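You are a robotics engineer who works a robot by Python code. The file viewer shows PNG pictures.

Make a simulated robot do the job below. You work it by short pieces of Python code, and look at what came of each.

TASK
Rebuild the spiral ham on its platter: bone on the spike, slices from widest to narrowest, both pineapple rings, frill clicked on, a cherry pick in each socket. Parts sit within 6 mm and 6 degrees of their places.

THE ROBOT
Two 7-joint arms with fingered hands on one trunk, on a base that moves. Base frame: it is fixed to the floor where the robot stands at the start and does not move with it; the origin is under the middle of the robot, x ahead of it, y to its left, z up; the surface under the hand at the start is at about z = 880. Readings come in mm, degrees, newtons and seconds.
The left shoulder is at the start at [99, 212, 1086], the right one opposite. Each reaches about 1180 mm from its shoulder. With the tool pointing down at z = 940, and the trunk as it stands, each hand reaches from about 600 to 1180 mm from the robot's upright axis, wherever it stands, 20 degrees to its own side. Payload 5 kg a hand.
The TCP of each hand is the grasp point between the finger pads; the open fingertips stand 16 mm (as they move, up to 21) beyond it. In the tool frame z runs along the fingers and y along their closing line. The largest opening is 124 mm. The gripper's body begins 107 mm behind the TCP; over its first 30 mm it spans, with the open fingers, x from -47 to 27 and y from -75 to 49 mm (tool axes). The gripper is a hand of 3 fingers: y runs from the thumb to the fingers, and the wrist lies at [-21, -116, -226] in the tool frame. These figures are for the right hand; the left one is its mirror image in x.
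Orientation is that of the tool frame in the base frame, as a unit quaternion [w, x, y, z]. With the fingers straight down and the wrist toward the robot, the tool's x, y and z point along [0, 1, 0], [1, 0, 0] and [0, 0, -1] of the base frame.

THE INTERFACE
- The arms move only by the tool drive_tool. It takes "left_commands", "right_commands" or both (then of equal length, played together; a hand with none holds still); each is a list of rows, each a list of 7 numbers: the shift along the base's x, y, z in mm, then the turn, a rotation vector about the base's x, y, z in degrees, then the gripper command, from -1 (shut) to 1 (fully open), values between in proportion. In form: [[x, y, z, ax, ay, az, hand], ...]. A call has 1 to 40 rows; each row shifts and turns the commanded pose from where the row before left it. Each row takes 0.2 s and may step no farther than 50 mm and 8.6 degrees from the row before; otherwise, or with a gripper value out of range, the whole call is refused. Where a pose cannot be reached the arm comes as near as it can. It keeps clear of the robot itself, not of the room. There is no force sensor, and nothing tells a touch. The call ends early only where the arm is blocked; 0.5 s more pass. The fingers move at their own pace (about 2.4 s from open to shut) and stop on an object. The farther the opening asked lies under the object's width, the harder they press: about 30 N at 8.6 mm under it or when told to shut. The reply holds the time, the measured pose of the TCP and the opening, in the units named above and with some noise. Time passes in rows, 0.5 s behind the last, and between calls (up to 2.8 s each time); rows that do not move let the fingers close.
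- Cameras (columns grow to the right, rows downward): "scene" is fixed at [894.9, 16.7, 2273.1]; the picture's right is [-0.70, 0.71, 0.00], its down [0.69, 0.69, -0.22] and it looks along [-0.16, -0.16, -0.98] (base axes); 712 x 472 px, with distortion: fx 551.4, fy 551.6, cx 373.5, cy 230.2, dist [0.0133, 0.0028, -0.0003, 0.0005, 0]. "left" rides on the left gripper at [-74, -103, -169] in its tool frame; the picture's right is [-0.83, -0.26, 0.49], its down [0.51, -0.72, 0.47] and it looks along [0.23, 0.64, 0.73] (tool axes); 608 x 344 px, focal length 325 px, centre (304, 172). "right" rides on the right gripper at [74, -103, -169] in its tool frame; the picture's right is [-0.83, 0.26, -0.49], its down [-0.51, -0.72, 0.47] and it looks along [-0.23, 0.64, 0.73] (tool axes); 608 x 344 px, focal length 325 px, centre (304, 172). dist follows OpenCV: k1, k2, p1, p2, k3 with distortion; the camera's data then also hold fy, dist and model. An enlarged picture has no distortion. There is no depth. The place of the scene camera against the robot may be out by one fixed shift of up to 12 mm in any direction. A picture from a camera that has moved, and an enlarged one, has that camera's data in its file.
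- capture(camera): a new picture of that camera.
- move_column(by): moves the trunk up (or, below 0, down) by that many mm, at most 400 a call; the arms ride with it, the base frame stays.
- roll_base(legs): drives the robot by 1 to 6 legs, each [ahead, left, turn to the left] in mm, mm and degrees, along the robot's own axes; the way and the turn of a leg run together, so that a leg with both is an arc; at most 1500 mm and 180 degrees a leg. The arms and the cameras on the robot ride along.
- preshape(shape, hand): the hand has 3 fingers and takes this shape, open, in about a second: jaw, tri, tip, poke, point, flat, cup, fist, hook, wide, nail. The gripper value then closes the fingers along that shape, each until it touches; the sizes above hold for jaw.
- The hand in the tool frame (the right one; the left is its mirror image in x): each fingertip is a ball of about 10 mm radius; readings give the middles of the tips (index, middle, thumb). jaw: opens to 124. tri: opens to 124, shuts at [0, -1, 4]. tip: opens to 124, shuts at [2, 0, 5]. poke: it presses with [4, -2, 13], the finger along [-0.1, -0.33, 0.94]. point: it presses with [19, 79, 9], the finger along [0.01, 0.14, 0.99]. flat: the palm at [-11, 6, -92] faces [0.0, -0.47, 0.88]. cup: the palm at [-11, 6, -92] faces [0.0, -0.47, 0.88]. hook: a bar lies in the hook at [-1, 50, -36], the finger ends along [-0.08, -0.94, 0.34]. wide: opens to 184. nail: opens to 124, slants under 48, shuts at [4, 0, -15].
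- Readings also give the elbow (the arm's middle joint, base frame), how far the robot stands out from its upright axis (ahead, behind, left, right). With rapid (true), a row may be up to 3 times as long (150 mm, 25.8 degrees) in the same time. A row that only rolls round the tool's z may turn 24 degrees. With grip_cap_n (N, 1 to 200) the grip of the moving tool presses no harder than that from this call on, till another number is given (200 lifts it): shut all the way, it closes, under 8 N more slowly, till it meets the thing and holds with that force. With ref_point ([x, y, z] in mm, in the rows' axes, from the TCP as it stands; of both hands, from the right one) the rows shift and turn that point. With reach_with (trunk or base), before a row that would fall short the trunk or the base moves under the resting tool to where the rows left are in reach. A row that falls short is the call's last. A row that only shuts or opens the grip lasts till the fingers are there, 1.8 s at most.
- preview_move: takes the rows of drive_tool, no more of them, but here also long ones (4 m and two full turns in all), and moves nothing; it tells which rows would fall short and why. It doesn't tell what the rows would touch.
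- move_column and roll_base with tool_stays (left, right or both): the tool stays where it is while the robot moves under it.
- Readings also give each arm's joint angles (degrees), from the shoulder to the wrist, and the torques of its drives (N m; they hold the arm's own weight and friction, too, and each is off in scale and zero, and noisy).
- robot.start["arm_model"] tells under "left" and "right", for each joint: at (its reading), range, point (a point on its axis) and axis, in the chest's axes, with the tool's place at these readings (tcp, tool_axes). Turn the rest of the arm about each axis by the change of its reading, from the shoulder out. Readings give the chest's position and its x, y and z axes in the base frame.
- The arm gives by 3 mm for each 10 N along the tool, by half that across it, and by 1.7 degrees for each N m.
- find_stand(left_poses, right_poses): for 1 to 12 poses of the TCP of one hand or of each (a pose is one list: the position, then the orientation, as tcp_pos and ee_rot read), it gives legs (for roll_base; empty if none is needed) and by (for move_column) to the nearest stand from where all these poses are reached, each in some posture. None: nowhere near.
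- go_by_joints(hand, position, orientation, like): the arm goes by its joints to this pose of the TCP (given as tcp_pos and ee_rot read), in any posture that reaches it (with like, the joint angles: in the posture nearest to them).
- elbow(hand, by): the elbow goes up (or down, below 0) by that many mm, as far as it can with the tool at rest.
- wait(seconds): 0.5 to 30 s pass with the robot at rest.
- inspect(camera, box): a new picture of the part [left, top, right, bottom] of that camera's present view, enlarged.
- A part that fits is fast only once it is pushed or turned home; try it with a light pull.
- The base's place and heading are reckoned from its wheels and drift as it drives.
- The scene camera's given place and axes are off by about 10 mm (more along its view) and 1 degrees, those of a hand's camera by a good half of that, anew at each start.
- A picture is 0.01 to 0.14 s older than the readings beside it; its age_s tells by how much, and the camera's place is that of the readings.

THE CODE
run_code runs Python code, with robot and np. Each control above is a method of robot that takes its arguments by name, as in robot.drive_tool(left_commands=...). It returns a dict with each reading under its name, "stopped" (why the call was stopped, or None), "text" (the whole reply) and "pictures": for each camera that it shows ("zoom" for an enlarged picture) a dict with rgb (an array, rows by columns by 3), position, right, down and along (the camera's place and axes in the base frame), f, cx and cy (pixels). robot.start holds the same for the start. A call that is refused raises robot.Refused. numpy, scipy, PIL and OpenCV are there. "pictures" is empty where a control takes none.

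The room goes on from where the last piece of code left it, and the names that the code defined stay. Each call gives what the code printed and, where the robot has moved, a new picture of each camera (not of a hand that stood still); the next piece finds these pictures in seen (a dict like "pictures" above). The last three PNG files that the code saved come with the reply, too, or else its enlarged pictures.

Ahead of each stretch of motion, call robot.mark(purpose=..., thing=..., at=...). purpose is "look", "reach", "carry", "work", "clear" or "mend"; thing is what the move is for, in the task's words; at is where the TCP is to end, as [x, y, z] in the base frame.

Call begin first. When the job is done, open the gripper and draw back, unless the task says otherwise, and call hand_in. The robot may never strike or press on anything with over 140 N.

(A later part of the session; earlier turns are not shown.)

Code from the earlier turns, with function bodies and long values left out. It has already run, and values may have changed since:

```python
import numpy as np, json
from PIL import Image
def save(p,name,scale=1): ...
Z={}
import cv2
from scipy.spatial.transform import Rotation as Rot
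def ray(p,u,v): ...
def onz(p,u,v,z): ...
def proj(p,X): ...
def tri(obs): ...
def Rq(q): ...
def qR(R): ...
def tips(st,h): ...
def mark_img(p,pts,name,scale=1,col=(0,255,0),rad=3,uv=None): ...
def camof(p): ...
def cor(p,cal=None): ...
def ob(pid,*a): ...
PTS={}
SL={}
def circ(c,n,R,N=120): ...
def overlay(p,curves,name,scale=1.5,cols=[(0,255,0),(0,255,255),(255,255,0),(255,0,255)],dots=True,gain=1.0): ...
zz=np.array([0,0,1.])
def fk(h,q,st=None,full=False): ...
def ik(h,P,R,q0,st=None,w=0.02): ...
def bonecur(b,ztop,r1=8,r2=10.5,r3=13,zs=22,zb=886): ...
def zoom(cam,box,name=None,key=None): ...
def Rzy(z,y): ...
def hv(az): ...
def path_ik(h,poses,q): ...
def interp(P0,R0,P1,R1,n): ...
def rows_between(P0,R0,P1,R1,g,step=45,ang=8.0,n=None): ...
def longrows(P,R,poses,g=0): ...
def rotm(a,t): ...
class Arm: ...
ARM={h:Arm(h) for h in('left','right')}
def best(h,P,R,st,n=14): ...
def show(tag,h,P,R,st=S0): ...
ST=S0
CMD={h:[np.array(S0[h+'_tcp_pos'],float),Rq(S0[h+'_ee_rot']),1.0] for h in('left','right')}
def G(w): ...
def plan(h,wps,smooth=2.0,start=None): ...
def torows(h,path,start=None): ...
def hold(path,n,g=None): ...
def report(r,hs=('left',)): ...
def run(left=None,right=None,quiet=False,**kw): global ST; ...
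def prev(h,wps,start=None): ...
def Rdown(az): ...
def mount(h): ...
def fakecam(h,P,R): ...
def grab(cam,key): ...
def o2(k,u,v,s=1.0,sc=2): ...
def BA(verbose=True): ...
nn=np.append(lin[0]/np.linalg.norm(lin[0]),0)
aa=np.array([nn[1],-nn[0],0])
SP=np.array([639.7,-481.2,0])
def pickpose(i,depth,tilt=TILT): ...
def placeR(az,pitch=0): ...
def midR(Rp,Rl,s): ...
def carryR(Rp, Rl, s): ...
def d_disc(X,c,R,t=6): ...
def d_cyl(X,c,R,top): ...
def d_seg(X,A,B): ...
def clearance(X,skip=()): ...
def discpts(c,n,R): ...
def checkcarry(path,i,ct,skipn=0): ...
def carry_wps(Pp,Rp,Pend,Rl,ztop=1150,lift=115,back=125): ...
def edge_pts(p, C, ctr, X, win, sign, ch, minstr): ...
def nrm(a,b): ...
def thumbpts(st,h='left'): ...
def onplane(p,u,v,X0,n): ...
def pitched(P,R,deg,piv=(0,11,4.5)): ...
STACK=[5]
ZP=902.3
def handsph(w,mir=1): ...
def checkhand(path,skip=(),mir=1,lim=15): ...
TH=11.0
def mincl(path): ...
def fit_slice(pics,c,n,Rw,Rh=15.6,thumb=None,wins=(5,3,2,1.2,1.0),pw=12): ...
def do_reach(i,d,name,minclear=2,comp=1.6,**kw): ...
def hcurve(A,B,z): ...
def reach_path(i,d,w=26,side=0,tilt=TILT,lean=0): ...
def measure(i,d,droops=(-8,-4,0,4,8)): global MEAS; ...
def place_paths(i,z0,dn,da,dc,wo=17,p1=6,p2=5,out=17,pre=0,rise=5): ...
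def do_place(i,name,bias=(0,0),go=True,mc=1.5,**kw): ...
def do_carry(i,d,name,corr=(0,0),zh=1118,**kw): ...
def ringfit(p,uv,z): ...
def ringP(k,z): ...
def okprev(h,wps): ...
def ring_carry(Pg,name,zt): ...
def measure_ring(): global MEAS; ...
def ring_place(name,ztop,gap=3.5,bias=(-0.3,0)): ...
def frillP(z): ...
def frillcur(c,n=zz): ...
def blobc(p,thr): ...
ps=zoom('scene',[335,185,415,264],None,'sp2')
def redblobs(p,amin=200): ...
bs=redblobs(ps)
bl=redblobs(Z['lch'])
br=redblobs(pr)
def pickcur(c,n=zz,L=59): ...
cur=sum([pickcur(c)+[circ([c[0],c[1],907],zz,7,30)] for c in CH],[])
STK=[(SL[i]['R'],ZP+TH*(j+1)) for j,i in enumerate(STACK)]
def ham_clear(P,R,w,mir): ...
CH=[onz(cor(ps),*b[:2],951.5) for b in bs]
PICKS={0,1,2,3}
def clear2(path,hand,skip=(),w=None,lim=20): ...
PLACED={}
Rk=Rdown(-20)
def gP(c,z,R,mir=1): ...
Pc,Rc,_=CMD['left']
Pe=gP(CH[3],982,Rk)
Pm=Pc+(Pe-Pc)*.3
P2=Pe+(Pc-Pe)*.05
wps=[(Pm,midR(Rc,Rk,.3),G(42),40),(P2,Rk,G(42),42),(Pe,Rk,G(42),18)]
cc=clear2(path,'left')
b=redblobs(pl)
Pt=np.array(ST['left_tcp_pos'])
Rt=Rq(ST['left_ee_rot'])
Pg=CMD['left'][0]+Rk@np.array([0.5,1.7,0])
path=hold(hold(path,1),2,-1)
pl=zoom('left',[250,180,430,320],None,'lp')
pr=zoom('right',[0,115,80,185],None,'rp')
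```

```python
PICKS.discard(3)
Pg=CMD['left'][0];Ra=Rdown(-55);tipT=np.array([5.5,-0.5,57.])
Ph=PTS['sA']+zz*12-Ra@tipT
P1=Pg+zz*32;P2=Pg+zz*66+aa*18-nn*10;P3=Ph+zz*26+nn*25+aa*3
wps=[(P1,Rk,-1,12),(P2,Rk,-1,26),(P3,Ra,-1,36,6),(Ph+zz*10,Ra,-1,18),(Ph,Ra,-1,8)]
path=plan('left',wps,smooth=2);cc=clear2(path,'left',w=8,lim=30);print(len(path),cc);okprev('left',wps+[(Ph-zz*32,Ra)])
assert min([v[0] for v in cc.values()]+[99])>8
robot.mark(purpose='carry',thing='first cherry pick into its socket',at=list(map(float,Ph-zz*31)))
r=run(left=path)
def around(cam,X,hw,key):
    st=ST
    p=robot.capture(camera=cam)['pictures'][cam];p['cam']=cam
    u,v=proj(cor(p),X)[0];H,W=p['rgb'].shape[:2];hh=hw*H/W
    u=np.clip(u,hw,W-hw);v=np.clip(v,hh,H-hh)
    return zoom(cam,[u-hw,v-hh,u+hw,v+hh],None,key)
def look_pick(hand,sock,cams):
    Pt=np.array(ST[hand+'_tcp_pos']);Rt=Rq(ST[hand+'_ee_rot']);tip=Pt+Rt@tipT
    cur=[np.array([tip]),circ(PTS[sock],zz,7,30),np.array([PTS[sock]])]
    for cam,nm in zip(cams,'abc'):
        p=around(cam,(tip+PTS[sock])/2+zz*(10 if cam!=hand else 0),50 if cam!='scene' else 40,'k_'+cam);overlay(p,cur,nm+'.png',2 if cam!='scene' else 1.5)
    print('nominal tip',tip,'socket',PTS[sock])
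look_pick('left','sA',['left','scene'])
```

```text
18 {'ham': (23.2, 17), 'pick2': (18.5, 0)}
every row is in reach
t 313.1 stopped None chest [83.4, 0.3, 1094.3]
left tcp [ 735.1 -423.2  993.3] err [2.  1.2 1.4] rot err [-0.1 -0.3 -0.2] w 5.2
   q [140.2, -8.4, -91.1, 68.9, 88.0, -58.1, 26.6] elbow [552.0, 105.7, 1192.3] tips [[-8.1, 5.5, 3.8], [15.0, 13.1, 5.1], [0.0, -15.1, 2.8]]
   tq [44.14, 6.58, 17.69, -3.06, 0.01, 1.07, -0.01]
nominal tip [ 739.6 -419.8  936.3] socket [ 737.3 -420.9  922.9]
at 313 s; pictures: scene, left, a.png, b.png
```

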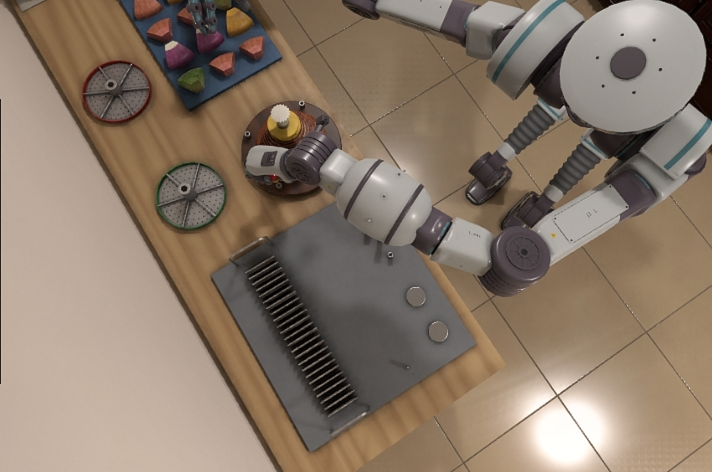

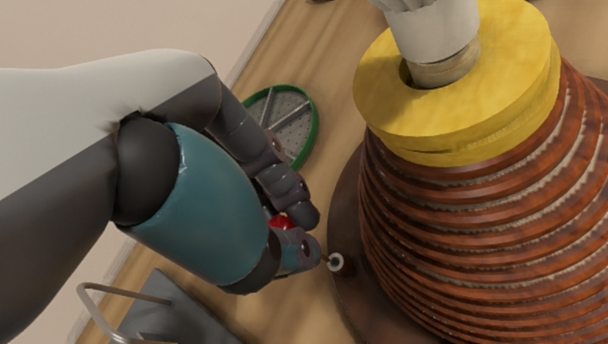

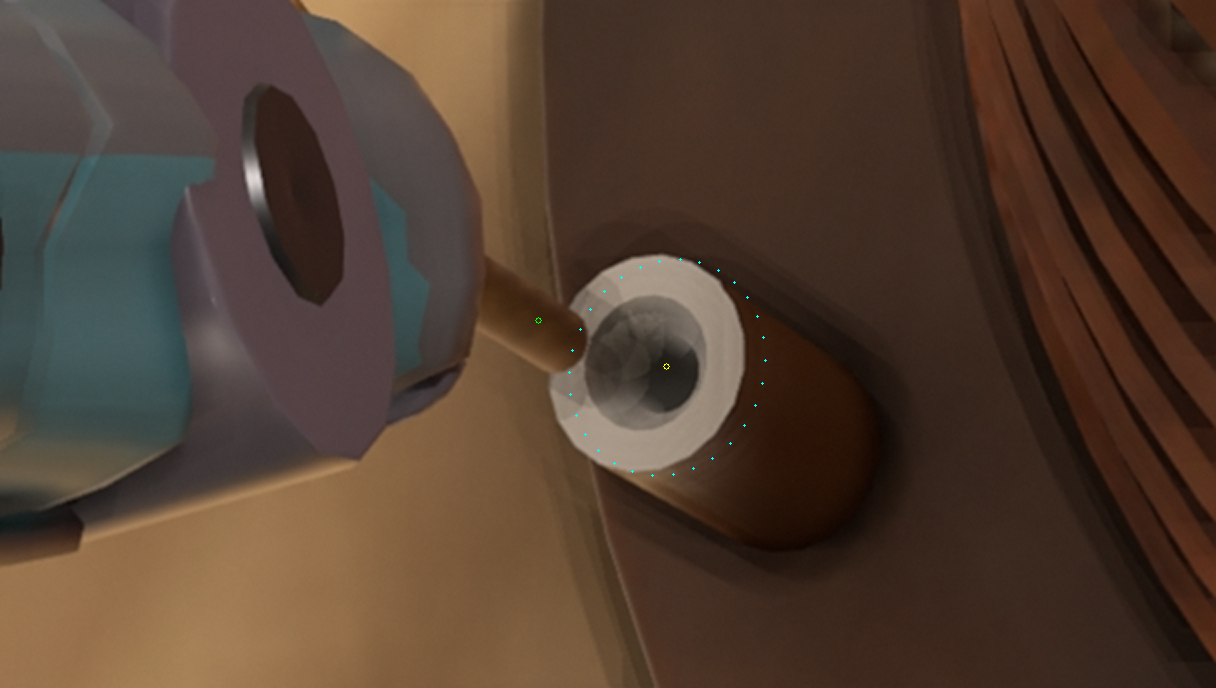

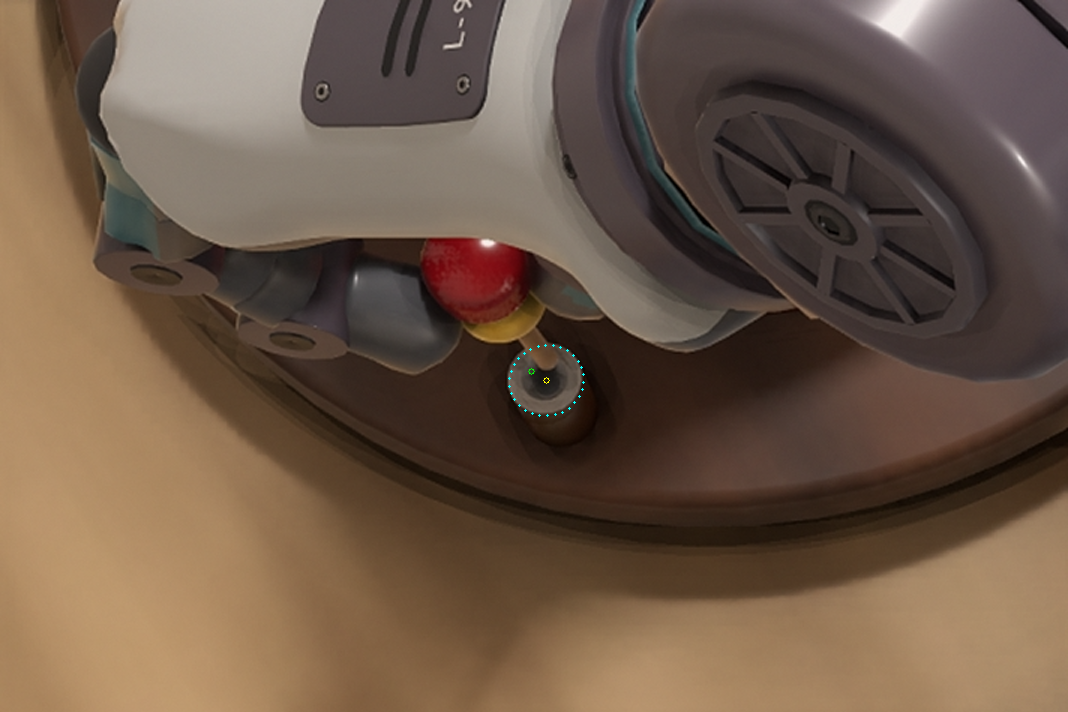

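```python
def aligned(key,X,uv,sc):
    C=cor(Z[key]);u=(np.array(uv)+.5)/sc-.5
    o,d=ray(C,*u);t=X-o;C['position']=o+(t-d*(t@d));return C
def px(uv,sc): return tuple((np.array(uv)+.5)/sc-.5)
def fingers_centre(st,hand):
    T_=np.array(st[hand+'_fingertips']);A=2*(T_[1:,:2]-T_[0,:2]);b=(T_[1:,:2]**2).sum(1)-(T_[0,:2]**2).sum()
    c=np.linalg.solve(A,b);return np.array([c[0],c[1],T_[:,2].mean()])
S=PTS['sA']
Cl=aligned('k_left',S,(647,363),2);Cs=aligned('k_scene',S,(546,380),1.5)
tip,e=tri([(Cl,*px((560,343),2)),(Cs,*px((545,358),1.5))]);print('tip-socket',tip-S,e)
Pt=np.array(ST['left_tcp_pos']);Rt=Rq(ST['left_ee_rot']);dl=Cl['position']-cor(Z['k_left'])['position'];print('left cam shift',dl)
print('tip in tool',Rt.T@(tip-dl-Pt),'waist',fingers_centre(ST,'left'))
for L in(58,60,62):
    ch=onz(Cs,*px((476,267),1.5),tip[2]+L);print(L,'cherry-tip',ch-tip,np.degrees((ch-tip)[:2]/L))
print('waist-tip',Pt+dl+Rt@fingers_centre(ST,'left')-tip)
```

```text
tip-socket [-1.3  1.9 14.2] [0.5, 0.5]
left cam shift [-1.1 -0.1 -0.6]
tip in tool [ 4.  -2.7 55.6] waist [ 6.7 -0.6  3.9]
58 cherry-tip [ 3.6 -2.4 58. ] [ 3.6 -2.4]
60 cherry-tip [ 3.9 -1.7 60. ] [ 3.7 -1.6]
62 cherry-tip [ 4.1 -1.  62. ] [ 3.8 -0.9]
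waist-tip [ 3.2 -0.1 51.7]
at 313 s; pictures: none, as the robot has not moved
```

```python
def straighten(hand,lean_deg,tip_tool,shift):
    Pc,Rc,_=CMD[hand];v=np.array([*np.tan(np.radians(lean_deg)),1]);v/=np.linalg.norm(v)
    dR=Rot.from_rotvec(np.cross(v,zz)).as_matrix();R2=dR@Rc
    return Pc+Rc@tip_tool-R2@tip_tool+np.array(shift),R2
tipT=Rt.T@(tip-dl-Pt)
P1,R1=straighten('left',[3.4,-1.0],tipT,[2.2,-1.4,-10.5])
r=run(left=plan('left',[(P1,R1,-1,3.5,1.3)],smooth=1))
look_pick('left','sA',['left','scene'])
```

```text
t 314.3 stopped None chest [83.4, -0.0, 1094.3]
left tcp [ 732.2 -424.2  981.7] err [0.2 0.6 0.4] rot err [-0.1 -0.2 -0.1] w 5.2
   q [140.2, -7.2, -92.7, 72.9, 83.1, -55.1, 30.7] elbow [554.9, 115.3, 1193.5] tips [[-8.1, 5.5, 3.8], [15.0, 13.1, 5.1], [0.0, -15.1, 2.8]]
   tq [44.74, 6.89, 18.19, -1.88, -0.17, 1.17, -0.07]
nominal tip [ 737.4 -420.8  926.2] socket [ 737.3 -420.9  922.9]
at 314 s; pictures: scene, left, a.png, b.png
```

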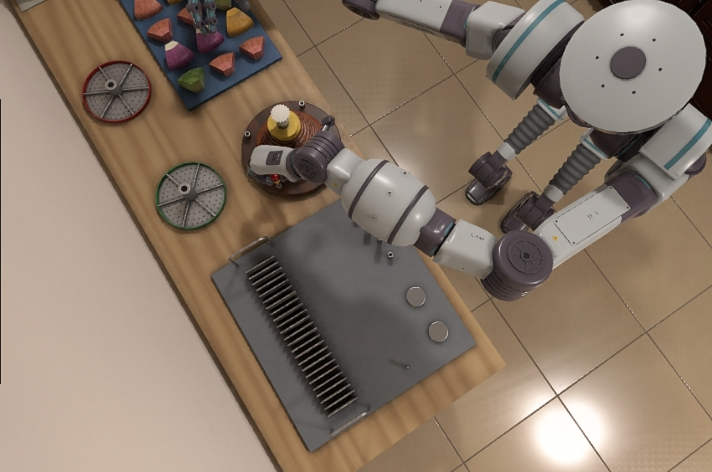

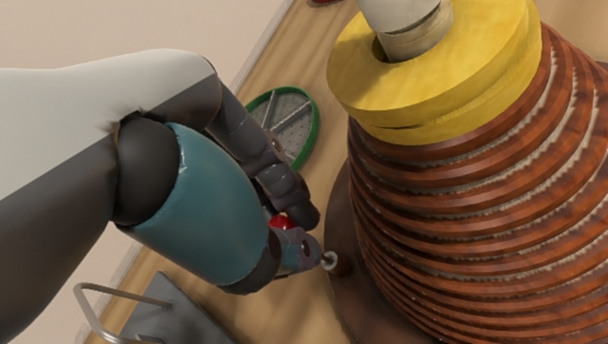

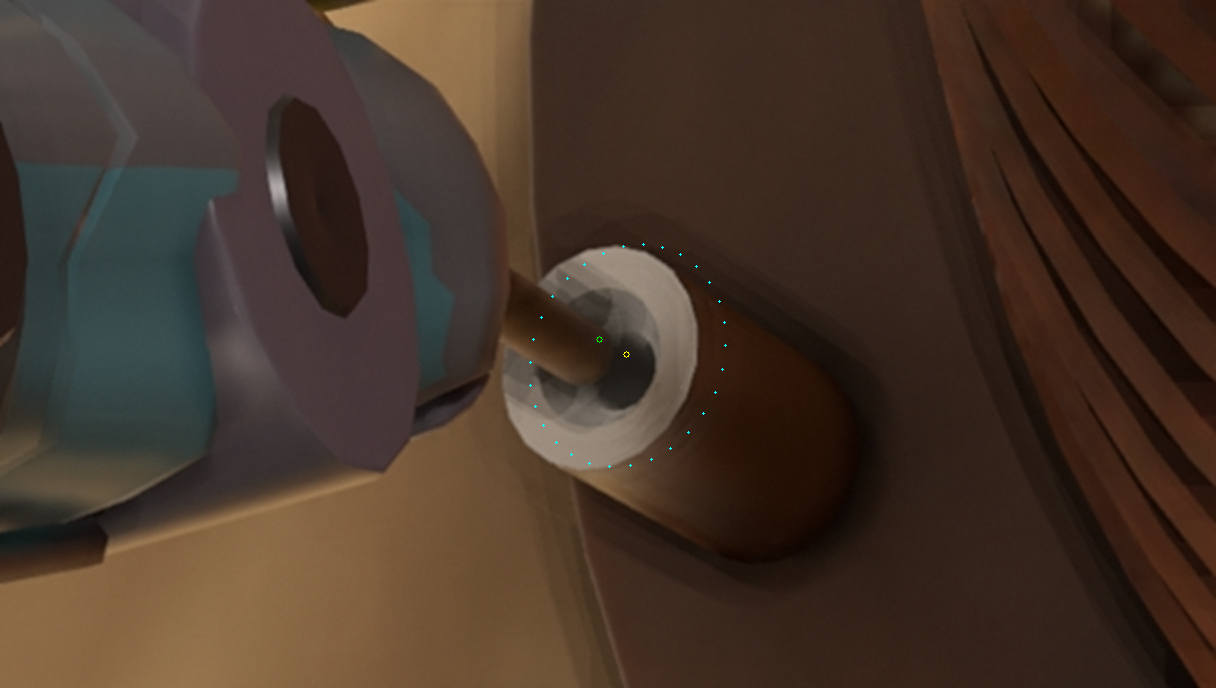

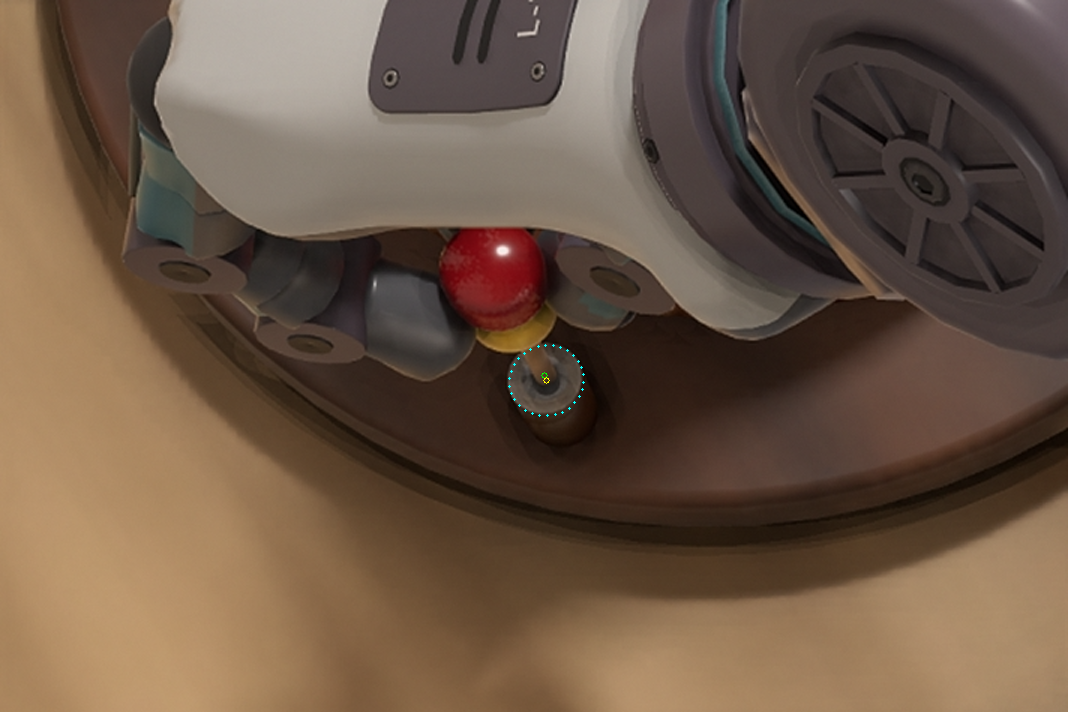

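```python
r=run(left=hold(plan('left',[(P1-zz*25.5,R1,-1,4.5)],smooth=1),1))
look_pick('left','sA',['left','scene'])
```

```text
t 316.3 stopped None chest [83.0, -1.0, 1096.4]
left tcp [ 732.  -424.2  957.8] err [0.  0.6 2. ] rot err [-0.3 -0.2 -0.1] w 5.8
   q [136.4, -7.0, -91.2, 73.6, 78.7, -55.9, 31.4] elbow [562.6, 117.4, 1167.8] tips [[-8.2, 6.1, 3.7], [15.0, 13.1, 5.1], [-0.5, -14.9, 3.2]]
   tq [41.34, 3.49, 13.82, -0.21, 0.29, 0.46, 0.05]
nominal tip [ 737.2 -420.9  902.3] socket [ 737.3 -420.9  922.9]
at 316 s; pictures: scene, left, a.png, b.png
```

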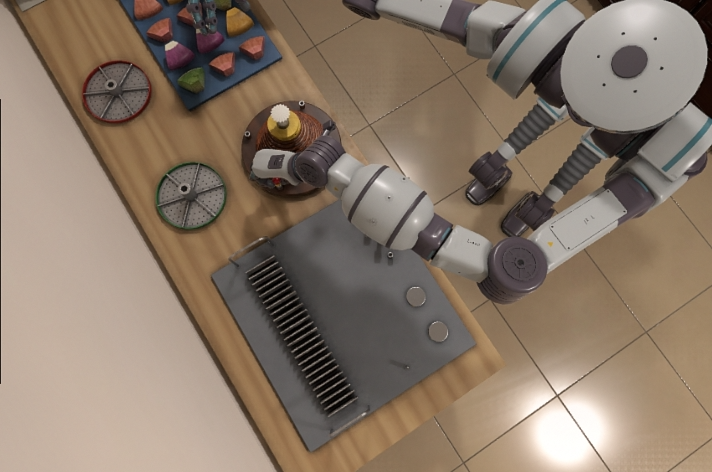

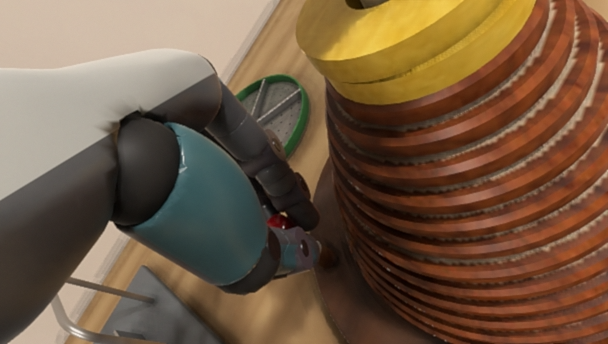

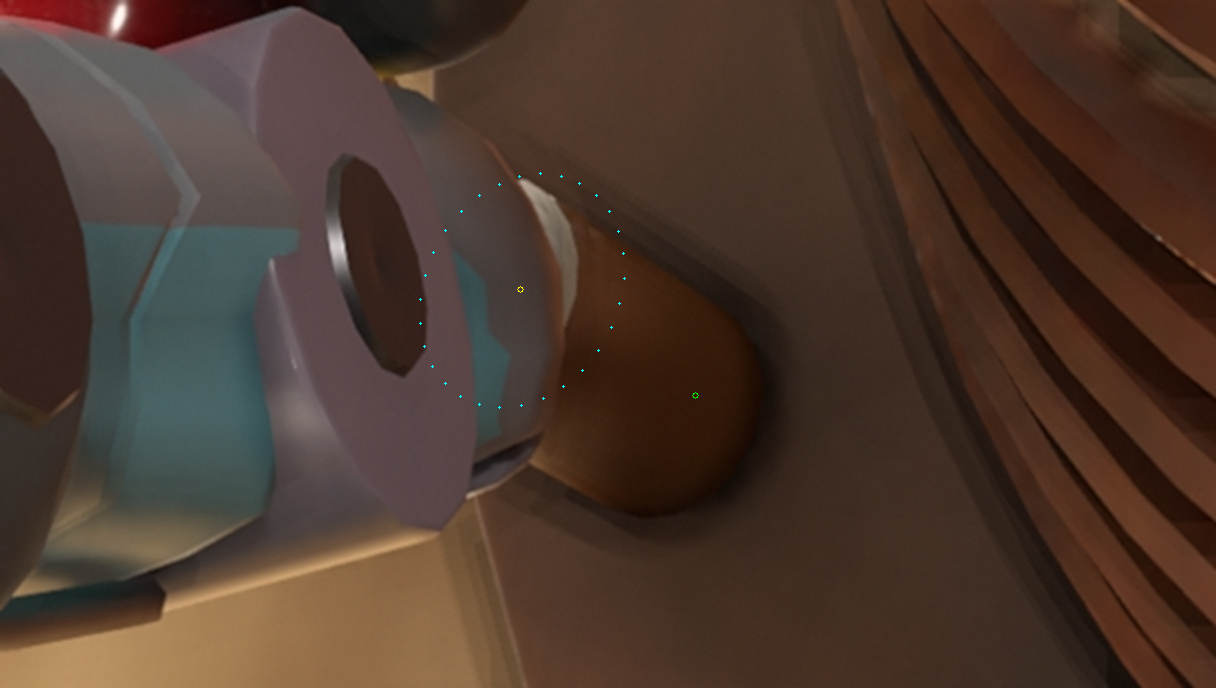

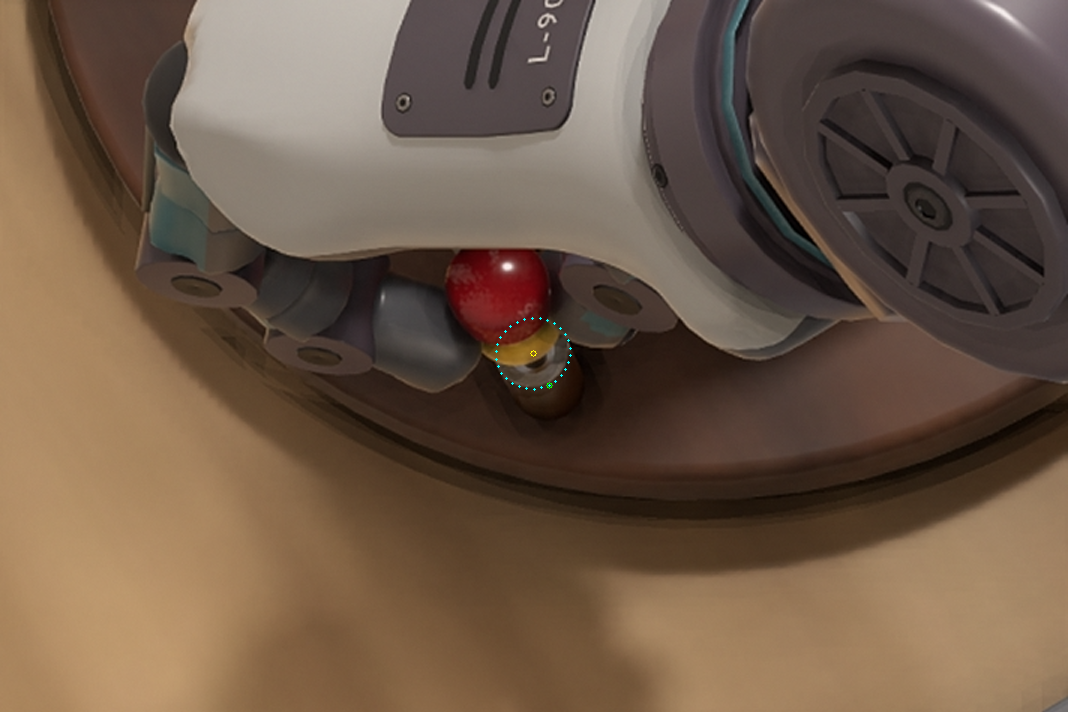

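```python
def release_pick(hand,name,sock,up=44):
    Pc,Rc,_=CMD[hand];Pn=Pc+zz*1.5
    robot.mark(purpose='clear',thing=name,at=list(map(float,Pn+zz*up)))
    path=[(Pn,Rc,G(22)),(Pn,Rc,G(40)),(Pn,Rc,G(40))]+plan(hand,[(Pn+zz*up,Rc,G(40),16)],smooth=1.2,start=(Pn,Rc,G(40)))
    run(**{hand:path},quiet=True);PLACED[sock]=PTS[sock]
release_pick('left','first cherry pick','sA')
Pc,Rc,_=CMD['left'];Pe=gP(CH[2],981,Rk)+[1.5,0.7,0]
Pm=Pc+(Pe-Pc)*.3+aa*10;Pm[2]=1012;P2=Pe+(Pc-Pe)*.08;P2[2]=1004
wps=[(Pm,midR(Rc,Rk,.3),G(40),38),(P2,Rk,G(40),40),(Pe,Rk,G(40),16)]
path=plan('left',wps);cc=clear2(path,'left');print(len(path),cc);okprev('left',wps+[(gP(CH[2],948,Rk),Rk)])
assert min([v[0] for v in cc.values()]+[99])>8
robot.mark(purpose='reach',thing='second cherry pick',at=list(map(float,gP(CH[2],948,Rk))))
r=run(left=path)
def pregrasp_look(hand,j):
    pl=around(hand,CH[j],90,'lp');overlay(pl,pickcur(CH[j])+[tips(ST,hand)],'a.png',1.6)
    Pt=np.array(ST[hand+'_tcp_pos']);Rt=Rq(ST[hand+'_ee_rot']);print('model in tool',Rt.T@(CH[j]-Pt))
    for x in redblobs(pl): print('blob',np.round(x),Rt.T@(onz(cor(pl),*x[:2],951.5)-Pt))
pregrasp_look('left',2)
def check_sock(nm,name):
    p=around('scene',PTS[nm]+zz*20,40,'tmp');overlay(p,pickcur(PTS[nm]*[1,1,0]+zz*962.5)+[circ(PTS[nm],zz,7,30)],name,1.0)
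check_sock('sA','b.png')
```

```text
11 {'pick2': (16.0, 10), 'sA': (18.8, 1)}
every row is in reach
t 321.7 stopped None chest [81.5, 0.9, 1102.0]
left tcp [ 658.9 -150.9  981.3] err [2.7 1.1 0.3] rot err [ 0.2 -0.3 -0.4] w 40.5
   q [144.4, 21.1, -94.3, 114.0, 70.3, -75.1, 77.6] elbow [537.2, 348.2, 1231.3] tips [[-9.0, 30.2, 4.5], [14.0, 30.3, 4.9], [-0.6, -30.7, 2.8]]
   tq [38.21, 3.33, 17.61, -2.19, -0.49, 0.34, 0.05]
model in tool [ 1.  -4.9 29.8]
blob [ 511.   36. 6769.] [-49.2  -0.6  29.6]
blob [ 309.  168. 6418.] [-0.4 -4.7 29.8]
at 322 s; pictures: scene, left, a.png, b.png
```

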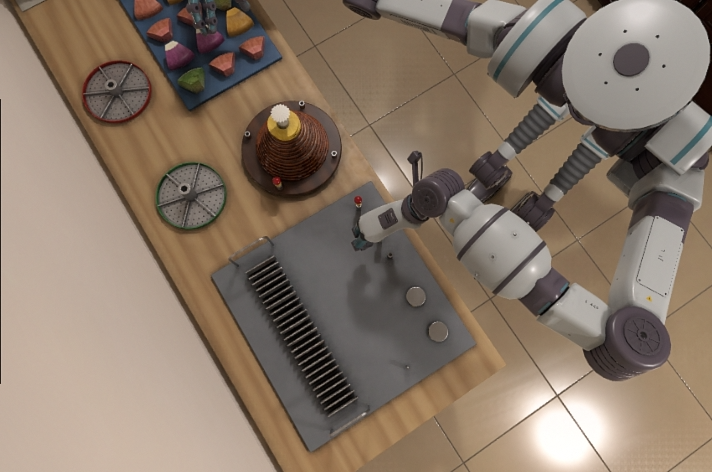

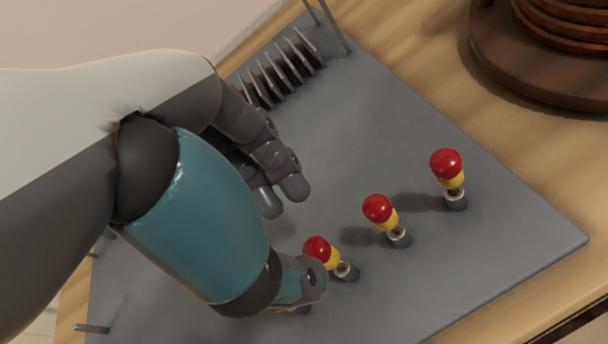

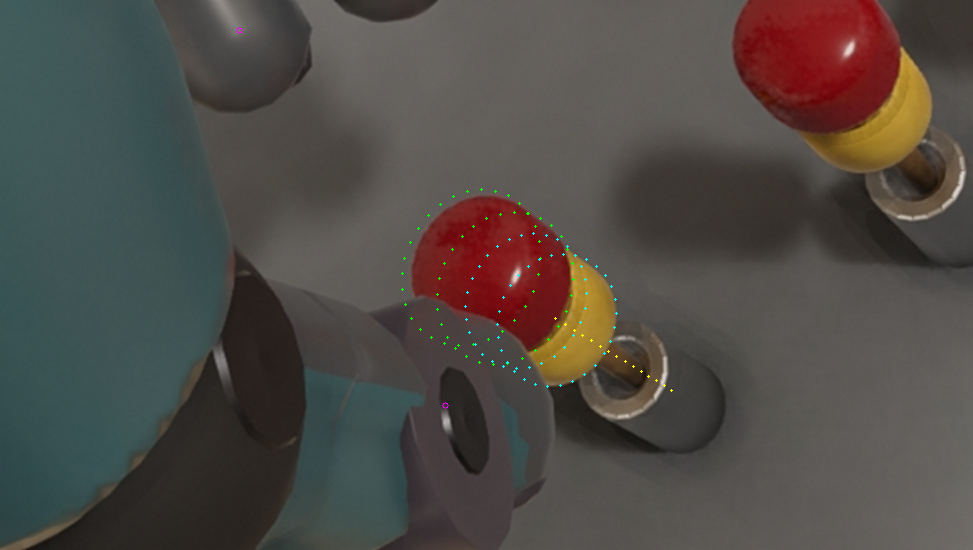

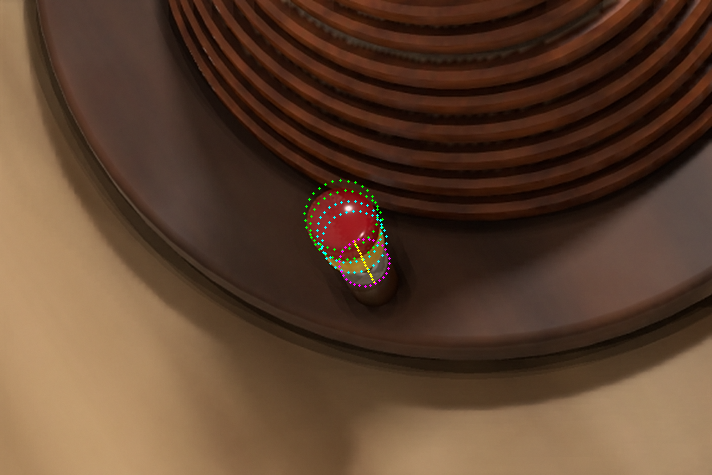

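```python
Pg=CMD['left'][0]+Rk@np.array([-3.7,-2.8,0]);Pg[2]=947.8
path=plan('left',[(Pg+zz*18,Rk,G(38),9),(Pg,Rk,G(34),10)],smooth=1.5);path=hold(hold(path,1),2,-1)
r=run(left=path,grip_cap_n=10)
print(fingers_centre(ST,'left'))
pl=around('left',CH[2],90,'lp');overlay(pl,pickcur(CH[2])+[tips(ST,'left')],'a.png',1.6)
```

```text
t 325.0 stopped None chest [81.7, 0.8, 1101.6]
left tcp [ 652.5 -154.7  947.8] err [ 0.2 -0.2  0. ] rot err [ 0.2 -0.1 -0.4] w 10.6
   q [142.4, 20.5, -96.2, 115.4, 67.0, -74.4, 80.2] elbow [539.5, 344.9, 1219.5] tips [[-9.4, 7.3, 4.0], [14.5, 13.4, 3.5], [-0.2, -18.9, 3.2]]
   tq [39.26, 2.81, 18.62, -3.16, -0.7, 0.24, -0.16]
[ 5.7 -2.1  3.6]
at 325 s; pictures: scene, left, a.png
```

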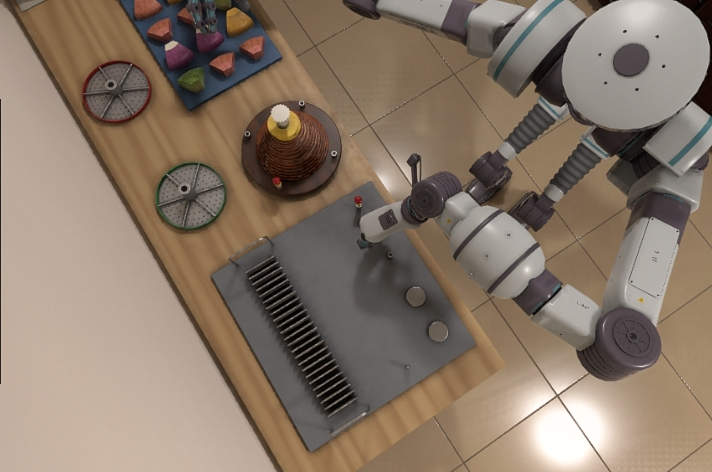

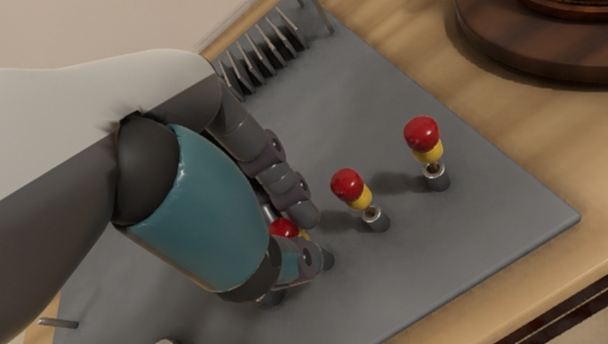

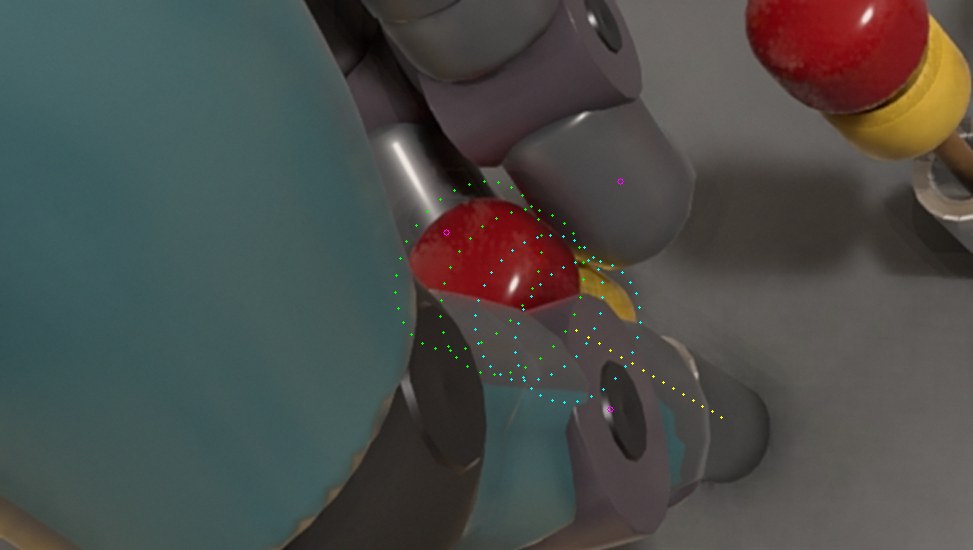

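```python
PICKS.discard(2)
Pg=CMD['left'][0];Ra=Rdown(-142);tipT=np.array([4.8,-1.5,56.])
Ph=PTS['sC']+zz*11-Ra@tipT
P1=Pg+zz*32;P2=Pg+zz*74-aa*10;P3=Ph+zz*34+nn*30-aa*5
wps=[(P1,Rk,-1,12),(P2,Rdown(-32),-1,24),((P2+P3)/2+zz*6-aa*8,Rdown(-85),-1,36,8),(P3,Rdown(-138),-1,36,8),(Ph+zz*12,Ra,-1,18),(Ph,Ra,-1,8)]
path=plan('left',wps,smooth=2);cc=clear2(path,'left',w=8,lim=30);print(len(path),cc);okprev('left',wps+[(Ph-zz*32,Ra)])
tp=np.array([P+R@tipT for P,R,g in path]);tc=min(d_cyl(tp,CH[j],10,959).min() for j in PICKS);print('tip clearance',tc)
assert min([v[0] for v in cc.values()]+[99])>8 and tc>8
robot.mark(purpose='carry',thing='second cherry pick into its socket',at=list(map(float,Ph-zz*31)))
r=run(left=path)
look_pick('left','sC',['left','right','scene'])
```

```text
24 {'ham': (22.3, 23), 'pick1': (15.2, 0)}
every row is in reach
tip clearance 12.378258288920977
t 330.1 stopped None chest [81.8, -0.8, 1100.8]
left tcp [ 574.3 -381.5  988.8] err [-0.7 -0.6 -1. ] rot err [-0.4  0.  -0.2] w 5.2
   q [133.7, -9.6, -83.9, 68.4, 128.6, -80.1, -64.2] elbow [560.7, 95.6, 1153.7] tips [[-8.1, 4.4, 3.3], [16.1, 12.6, 5.0], [0.0, -14.9, 3.0]]
   tq [43.0, 4.76, 17.7, -0.53, 1.46, 0.39, 0.09]
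nominal tip [ 578.4 -384.7  932.8] socket [ 579.1 -383.8  922.8]
at 330 s; pictures: scene, left, a.png, b.png, c.png
```

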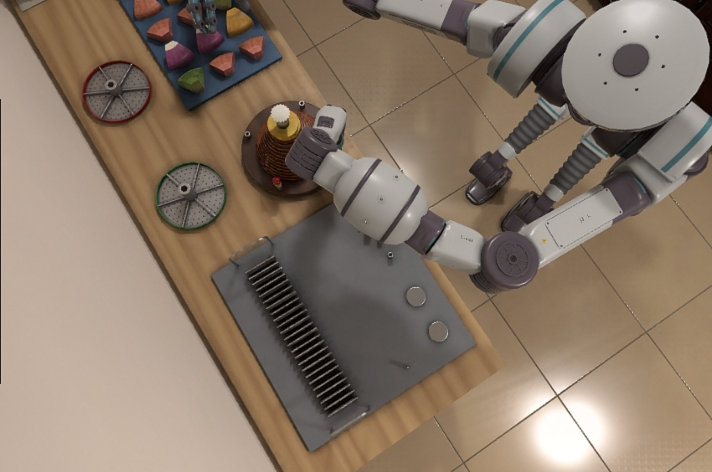

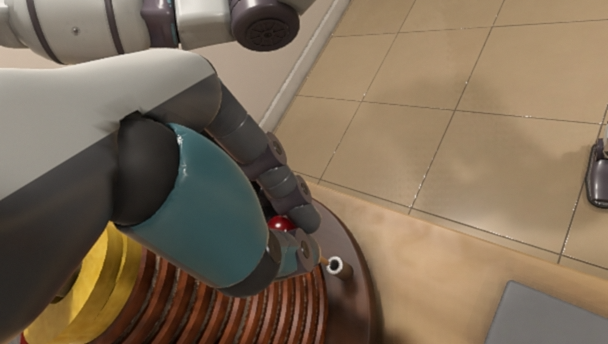

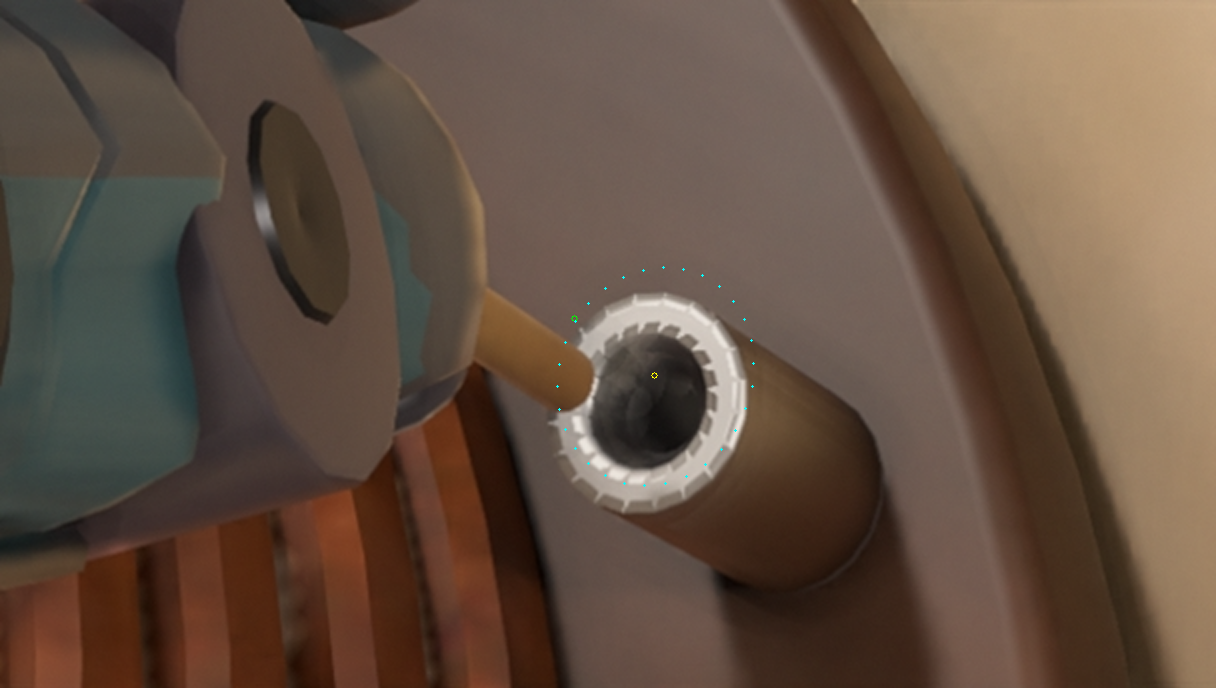

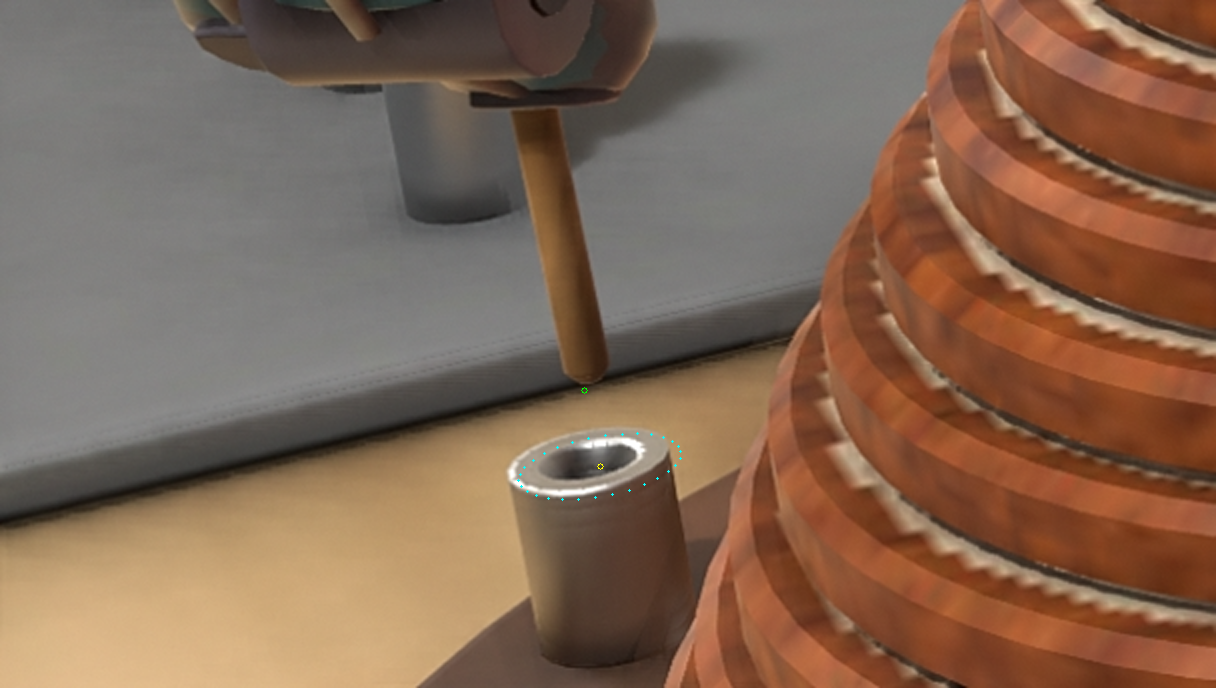

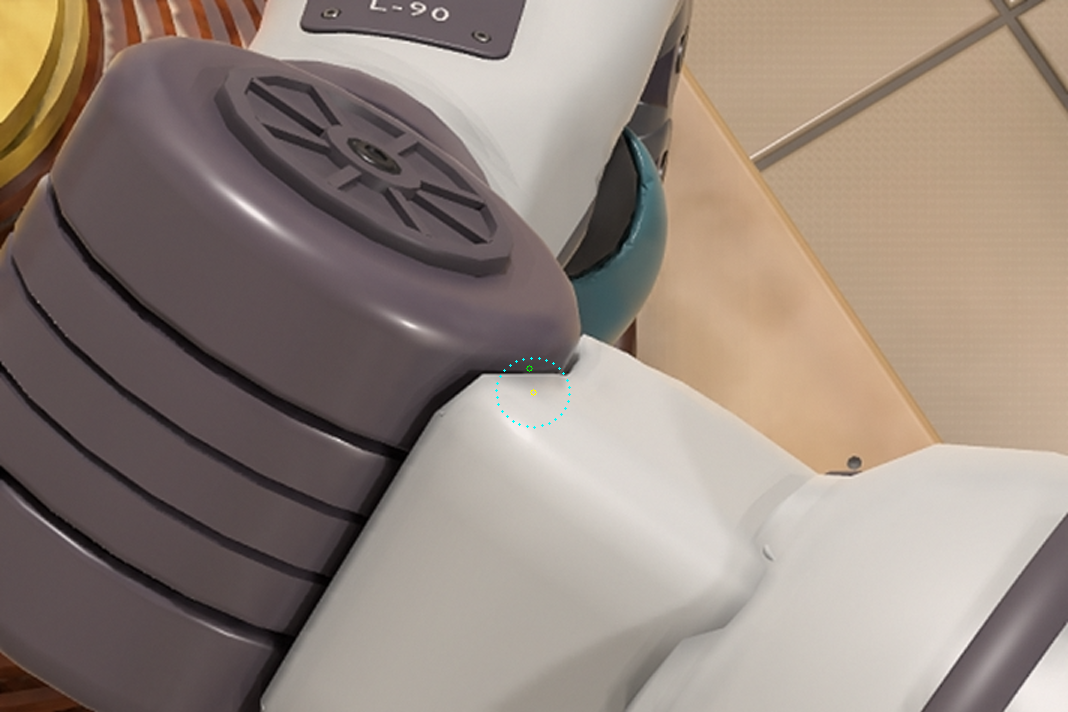

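```python
import inspect as _i
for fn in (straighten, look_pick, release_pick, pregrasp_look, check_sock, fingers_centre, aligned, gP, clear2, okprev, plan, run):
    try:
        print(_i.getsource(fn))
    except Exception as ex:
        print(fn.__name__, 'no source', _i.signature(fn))
S=PTS['sC']
Cl=aligned('k_left',S,(650,403),2); Cr=aligned('k_right',S,(590,463),2)
tip,e=tri([(Cl,*px(568,381,2)),(Cr,*px(586,374,2))])
print(S,tip,e,tip-S)
print(ST.keys())
```

```text
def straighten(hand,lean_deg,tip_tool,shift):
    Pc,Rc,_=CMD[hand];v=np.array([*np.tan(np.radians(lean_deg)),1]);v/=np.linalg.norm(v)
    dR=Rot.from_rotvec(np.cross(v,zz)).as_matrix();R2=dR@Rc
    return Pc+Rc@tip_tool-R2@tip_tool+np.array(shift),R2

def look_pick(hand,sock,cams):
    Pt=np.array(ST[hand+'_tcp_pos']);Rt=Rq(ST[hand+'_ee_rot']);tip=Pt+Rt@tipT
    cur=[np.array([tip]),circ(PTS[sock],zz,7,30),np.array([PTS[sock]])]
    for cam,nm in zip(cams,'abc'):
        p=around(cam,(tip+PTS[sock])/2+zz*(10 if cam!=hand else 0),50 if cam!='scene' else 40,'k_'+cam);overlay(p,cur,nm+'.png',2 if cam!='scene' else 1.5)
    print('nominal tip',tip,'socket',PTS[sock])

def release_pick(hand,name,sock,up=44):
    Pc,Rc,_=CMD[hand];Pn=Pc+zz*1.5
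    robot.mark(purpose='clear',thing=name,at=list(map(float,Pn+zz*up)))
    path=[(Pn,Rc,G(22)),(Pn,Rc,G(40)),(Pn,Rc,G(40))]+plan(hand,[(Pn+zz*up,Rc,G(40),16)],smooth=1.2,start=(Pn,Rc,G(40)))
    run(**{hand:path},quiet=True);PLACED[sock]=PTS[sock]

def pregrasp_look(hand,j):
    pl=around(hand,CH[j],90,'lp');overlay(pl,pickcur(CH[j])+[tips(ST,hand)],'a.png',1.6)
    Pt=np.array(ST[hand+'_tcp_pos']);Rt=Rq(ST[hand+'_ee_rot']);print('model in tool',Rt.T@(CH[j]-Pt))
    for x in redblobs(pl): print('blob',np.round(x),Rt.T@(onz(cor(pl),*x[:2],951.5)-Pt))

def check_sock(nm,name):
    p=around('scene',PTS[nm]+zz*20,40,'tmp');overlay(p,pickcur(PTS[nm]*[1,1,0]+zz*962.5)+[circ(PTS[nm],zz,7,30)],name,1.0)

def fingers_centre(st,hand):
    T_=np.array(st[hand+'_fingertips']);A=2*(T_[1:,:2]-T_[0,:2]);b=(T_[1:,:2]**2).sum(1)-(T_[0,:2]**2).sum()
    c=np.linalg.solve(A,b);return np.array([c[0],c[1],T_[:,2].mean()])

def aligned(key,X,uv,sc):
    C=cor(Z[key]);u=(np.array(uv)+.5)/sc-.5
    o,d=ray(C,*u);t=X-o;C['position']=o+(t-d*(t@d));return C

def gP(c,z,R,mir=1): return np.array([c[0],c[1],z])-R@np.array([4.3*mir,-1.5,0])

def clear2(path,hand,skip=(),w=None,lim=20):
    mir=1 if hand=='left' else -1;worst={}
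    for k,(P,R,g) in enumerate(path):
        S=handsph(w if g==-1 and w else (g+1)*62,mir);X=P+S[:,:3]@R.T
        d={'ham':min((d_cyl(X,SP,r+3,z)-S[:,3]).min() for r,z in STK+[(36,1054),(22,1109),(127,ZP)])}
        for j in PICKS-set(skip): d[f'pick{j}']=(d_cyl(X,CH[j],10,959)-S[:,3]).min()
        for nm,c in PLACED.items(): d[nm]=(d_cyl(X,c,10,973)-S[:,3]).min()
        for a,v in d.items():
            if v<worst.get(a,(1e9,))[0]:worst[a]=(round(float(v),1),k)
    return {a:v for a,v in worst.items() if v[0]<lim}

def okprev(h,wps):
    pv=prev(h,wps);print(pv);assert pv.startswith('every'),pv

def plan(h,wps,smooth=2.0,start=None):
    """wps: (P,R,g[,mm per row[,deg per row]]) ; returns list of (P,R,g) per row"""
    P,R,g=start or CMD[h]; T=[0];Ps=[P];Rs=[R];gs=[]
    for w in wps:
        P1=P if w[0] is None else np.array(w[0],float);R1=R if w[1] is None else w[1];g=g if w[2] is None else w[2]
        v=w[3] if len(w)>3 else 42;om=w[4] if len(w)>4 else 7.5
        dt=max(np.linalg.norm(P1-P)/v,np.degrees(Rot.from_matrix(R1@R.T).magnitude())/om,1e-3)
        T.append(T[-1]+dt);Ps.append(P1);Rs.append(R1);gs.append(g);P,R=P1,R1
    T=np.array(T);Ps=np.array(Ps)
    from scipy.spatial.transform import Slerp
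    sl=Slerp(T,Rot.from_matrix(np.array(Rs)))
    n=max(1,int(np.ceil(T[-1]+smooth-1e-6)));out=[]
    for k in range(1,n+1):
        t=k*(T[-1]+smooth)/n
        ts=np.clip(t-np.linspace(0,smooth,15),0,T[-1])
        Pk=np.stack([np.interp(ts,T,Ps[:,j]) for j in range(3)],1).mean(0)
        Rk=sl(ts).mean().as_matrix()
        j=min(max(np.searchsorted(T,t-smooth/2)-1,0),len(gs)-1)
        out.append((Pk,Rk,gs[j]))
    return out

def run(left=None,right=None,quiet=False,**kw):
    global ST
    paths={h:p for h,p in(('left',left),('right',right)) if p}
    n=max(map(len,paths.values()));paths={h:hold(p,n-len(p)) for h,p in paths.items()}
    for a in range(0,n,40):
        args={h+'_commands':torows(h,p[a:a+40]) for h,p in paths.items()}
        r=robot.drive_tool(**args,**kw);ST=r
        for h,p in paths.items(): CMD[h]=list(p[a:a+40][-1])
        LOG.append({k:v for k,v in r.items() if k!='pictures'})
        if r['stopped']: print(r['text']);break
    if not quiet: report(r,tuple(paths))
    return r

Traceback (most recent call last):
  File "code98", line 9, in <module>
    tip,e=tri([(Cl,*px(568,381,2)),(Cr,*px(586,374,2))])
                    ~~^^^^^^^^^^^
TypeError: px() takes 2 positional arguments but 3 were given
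at 330 s; pictures: none, as the robot has not moved
```

```python
tip,e=tri([(Cl,*px((568,381),2)),(Cr,*px((586,374),2))])
print(S,tip,e,tip-S)
Pt=np.array(ST['left_tcp_pos']);Rt=Rq(ST['left_ee_rot'])
dl=Cl['position']-cor(Z['k_left'])['position']
print('dl',dl,'tipT',Rt.T@(tip-dl-Pt), tipT)
print('fc',fingers_centre(ST,'left'))
v=Pt+dl+Rt@fingers_centre(ST,'left')-tip;print(v,np.degrees(np.arctan2(v[:2],v[2])))
```

```text
[ 579.1 -383.8  922.8] [ 580.4 -383.8  933.4] [0.2, 0.2] [ 1.2 -0.  10.5]
dl [-1.7 -0.1  0.3] tipT [ 6.3 -5.1 55.8] [ 4.8 -1.5 56. ]
fc [ 7.1 -0.6  3.8]
[-3.  -3.1 52. ] [-3.3 -3.4]
at 330 s; pictures: none, as the robot has not moved
```

```python
top=Pt+dl+Rt@fingers_centre(ST,'left')
def ovl(C,p,curves,name,scale=2):
    im=cv2.resize(p['rgb'],None,fx=scale,fy=scale,interpolation=cv2.INTER_CUBIC)
    cols=[(0,255,0),(0,255,255),(255,255,0),(255,0,255)]
    for j,c in enumerate(curves):
        U=(proj(C,np.atleast_2d(c))+.5)*scale-.5
        for u,v in U: cv2.circle(im,(int(round(u)),int(round(v))),1,cols[j%4],-1)
    Image.fromarray(im).save(name)
cur=[np.linspace(tip,top,25),circ(S,zz,7,30),np.linspace(S-zz*25,S+zz*60,40)]
ovl(Cl,Z['k_left'],cur,'a.png');ovl(Cr,Z['k_right'],cur,'b.png')
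```

```text
at 330 s; pictures: a.png, b.png
```

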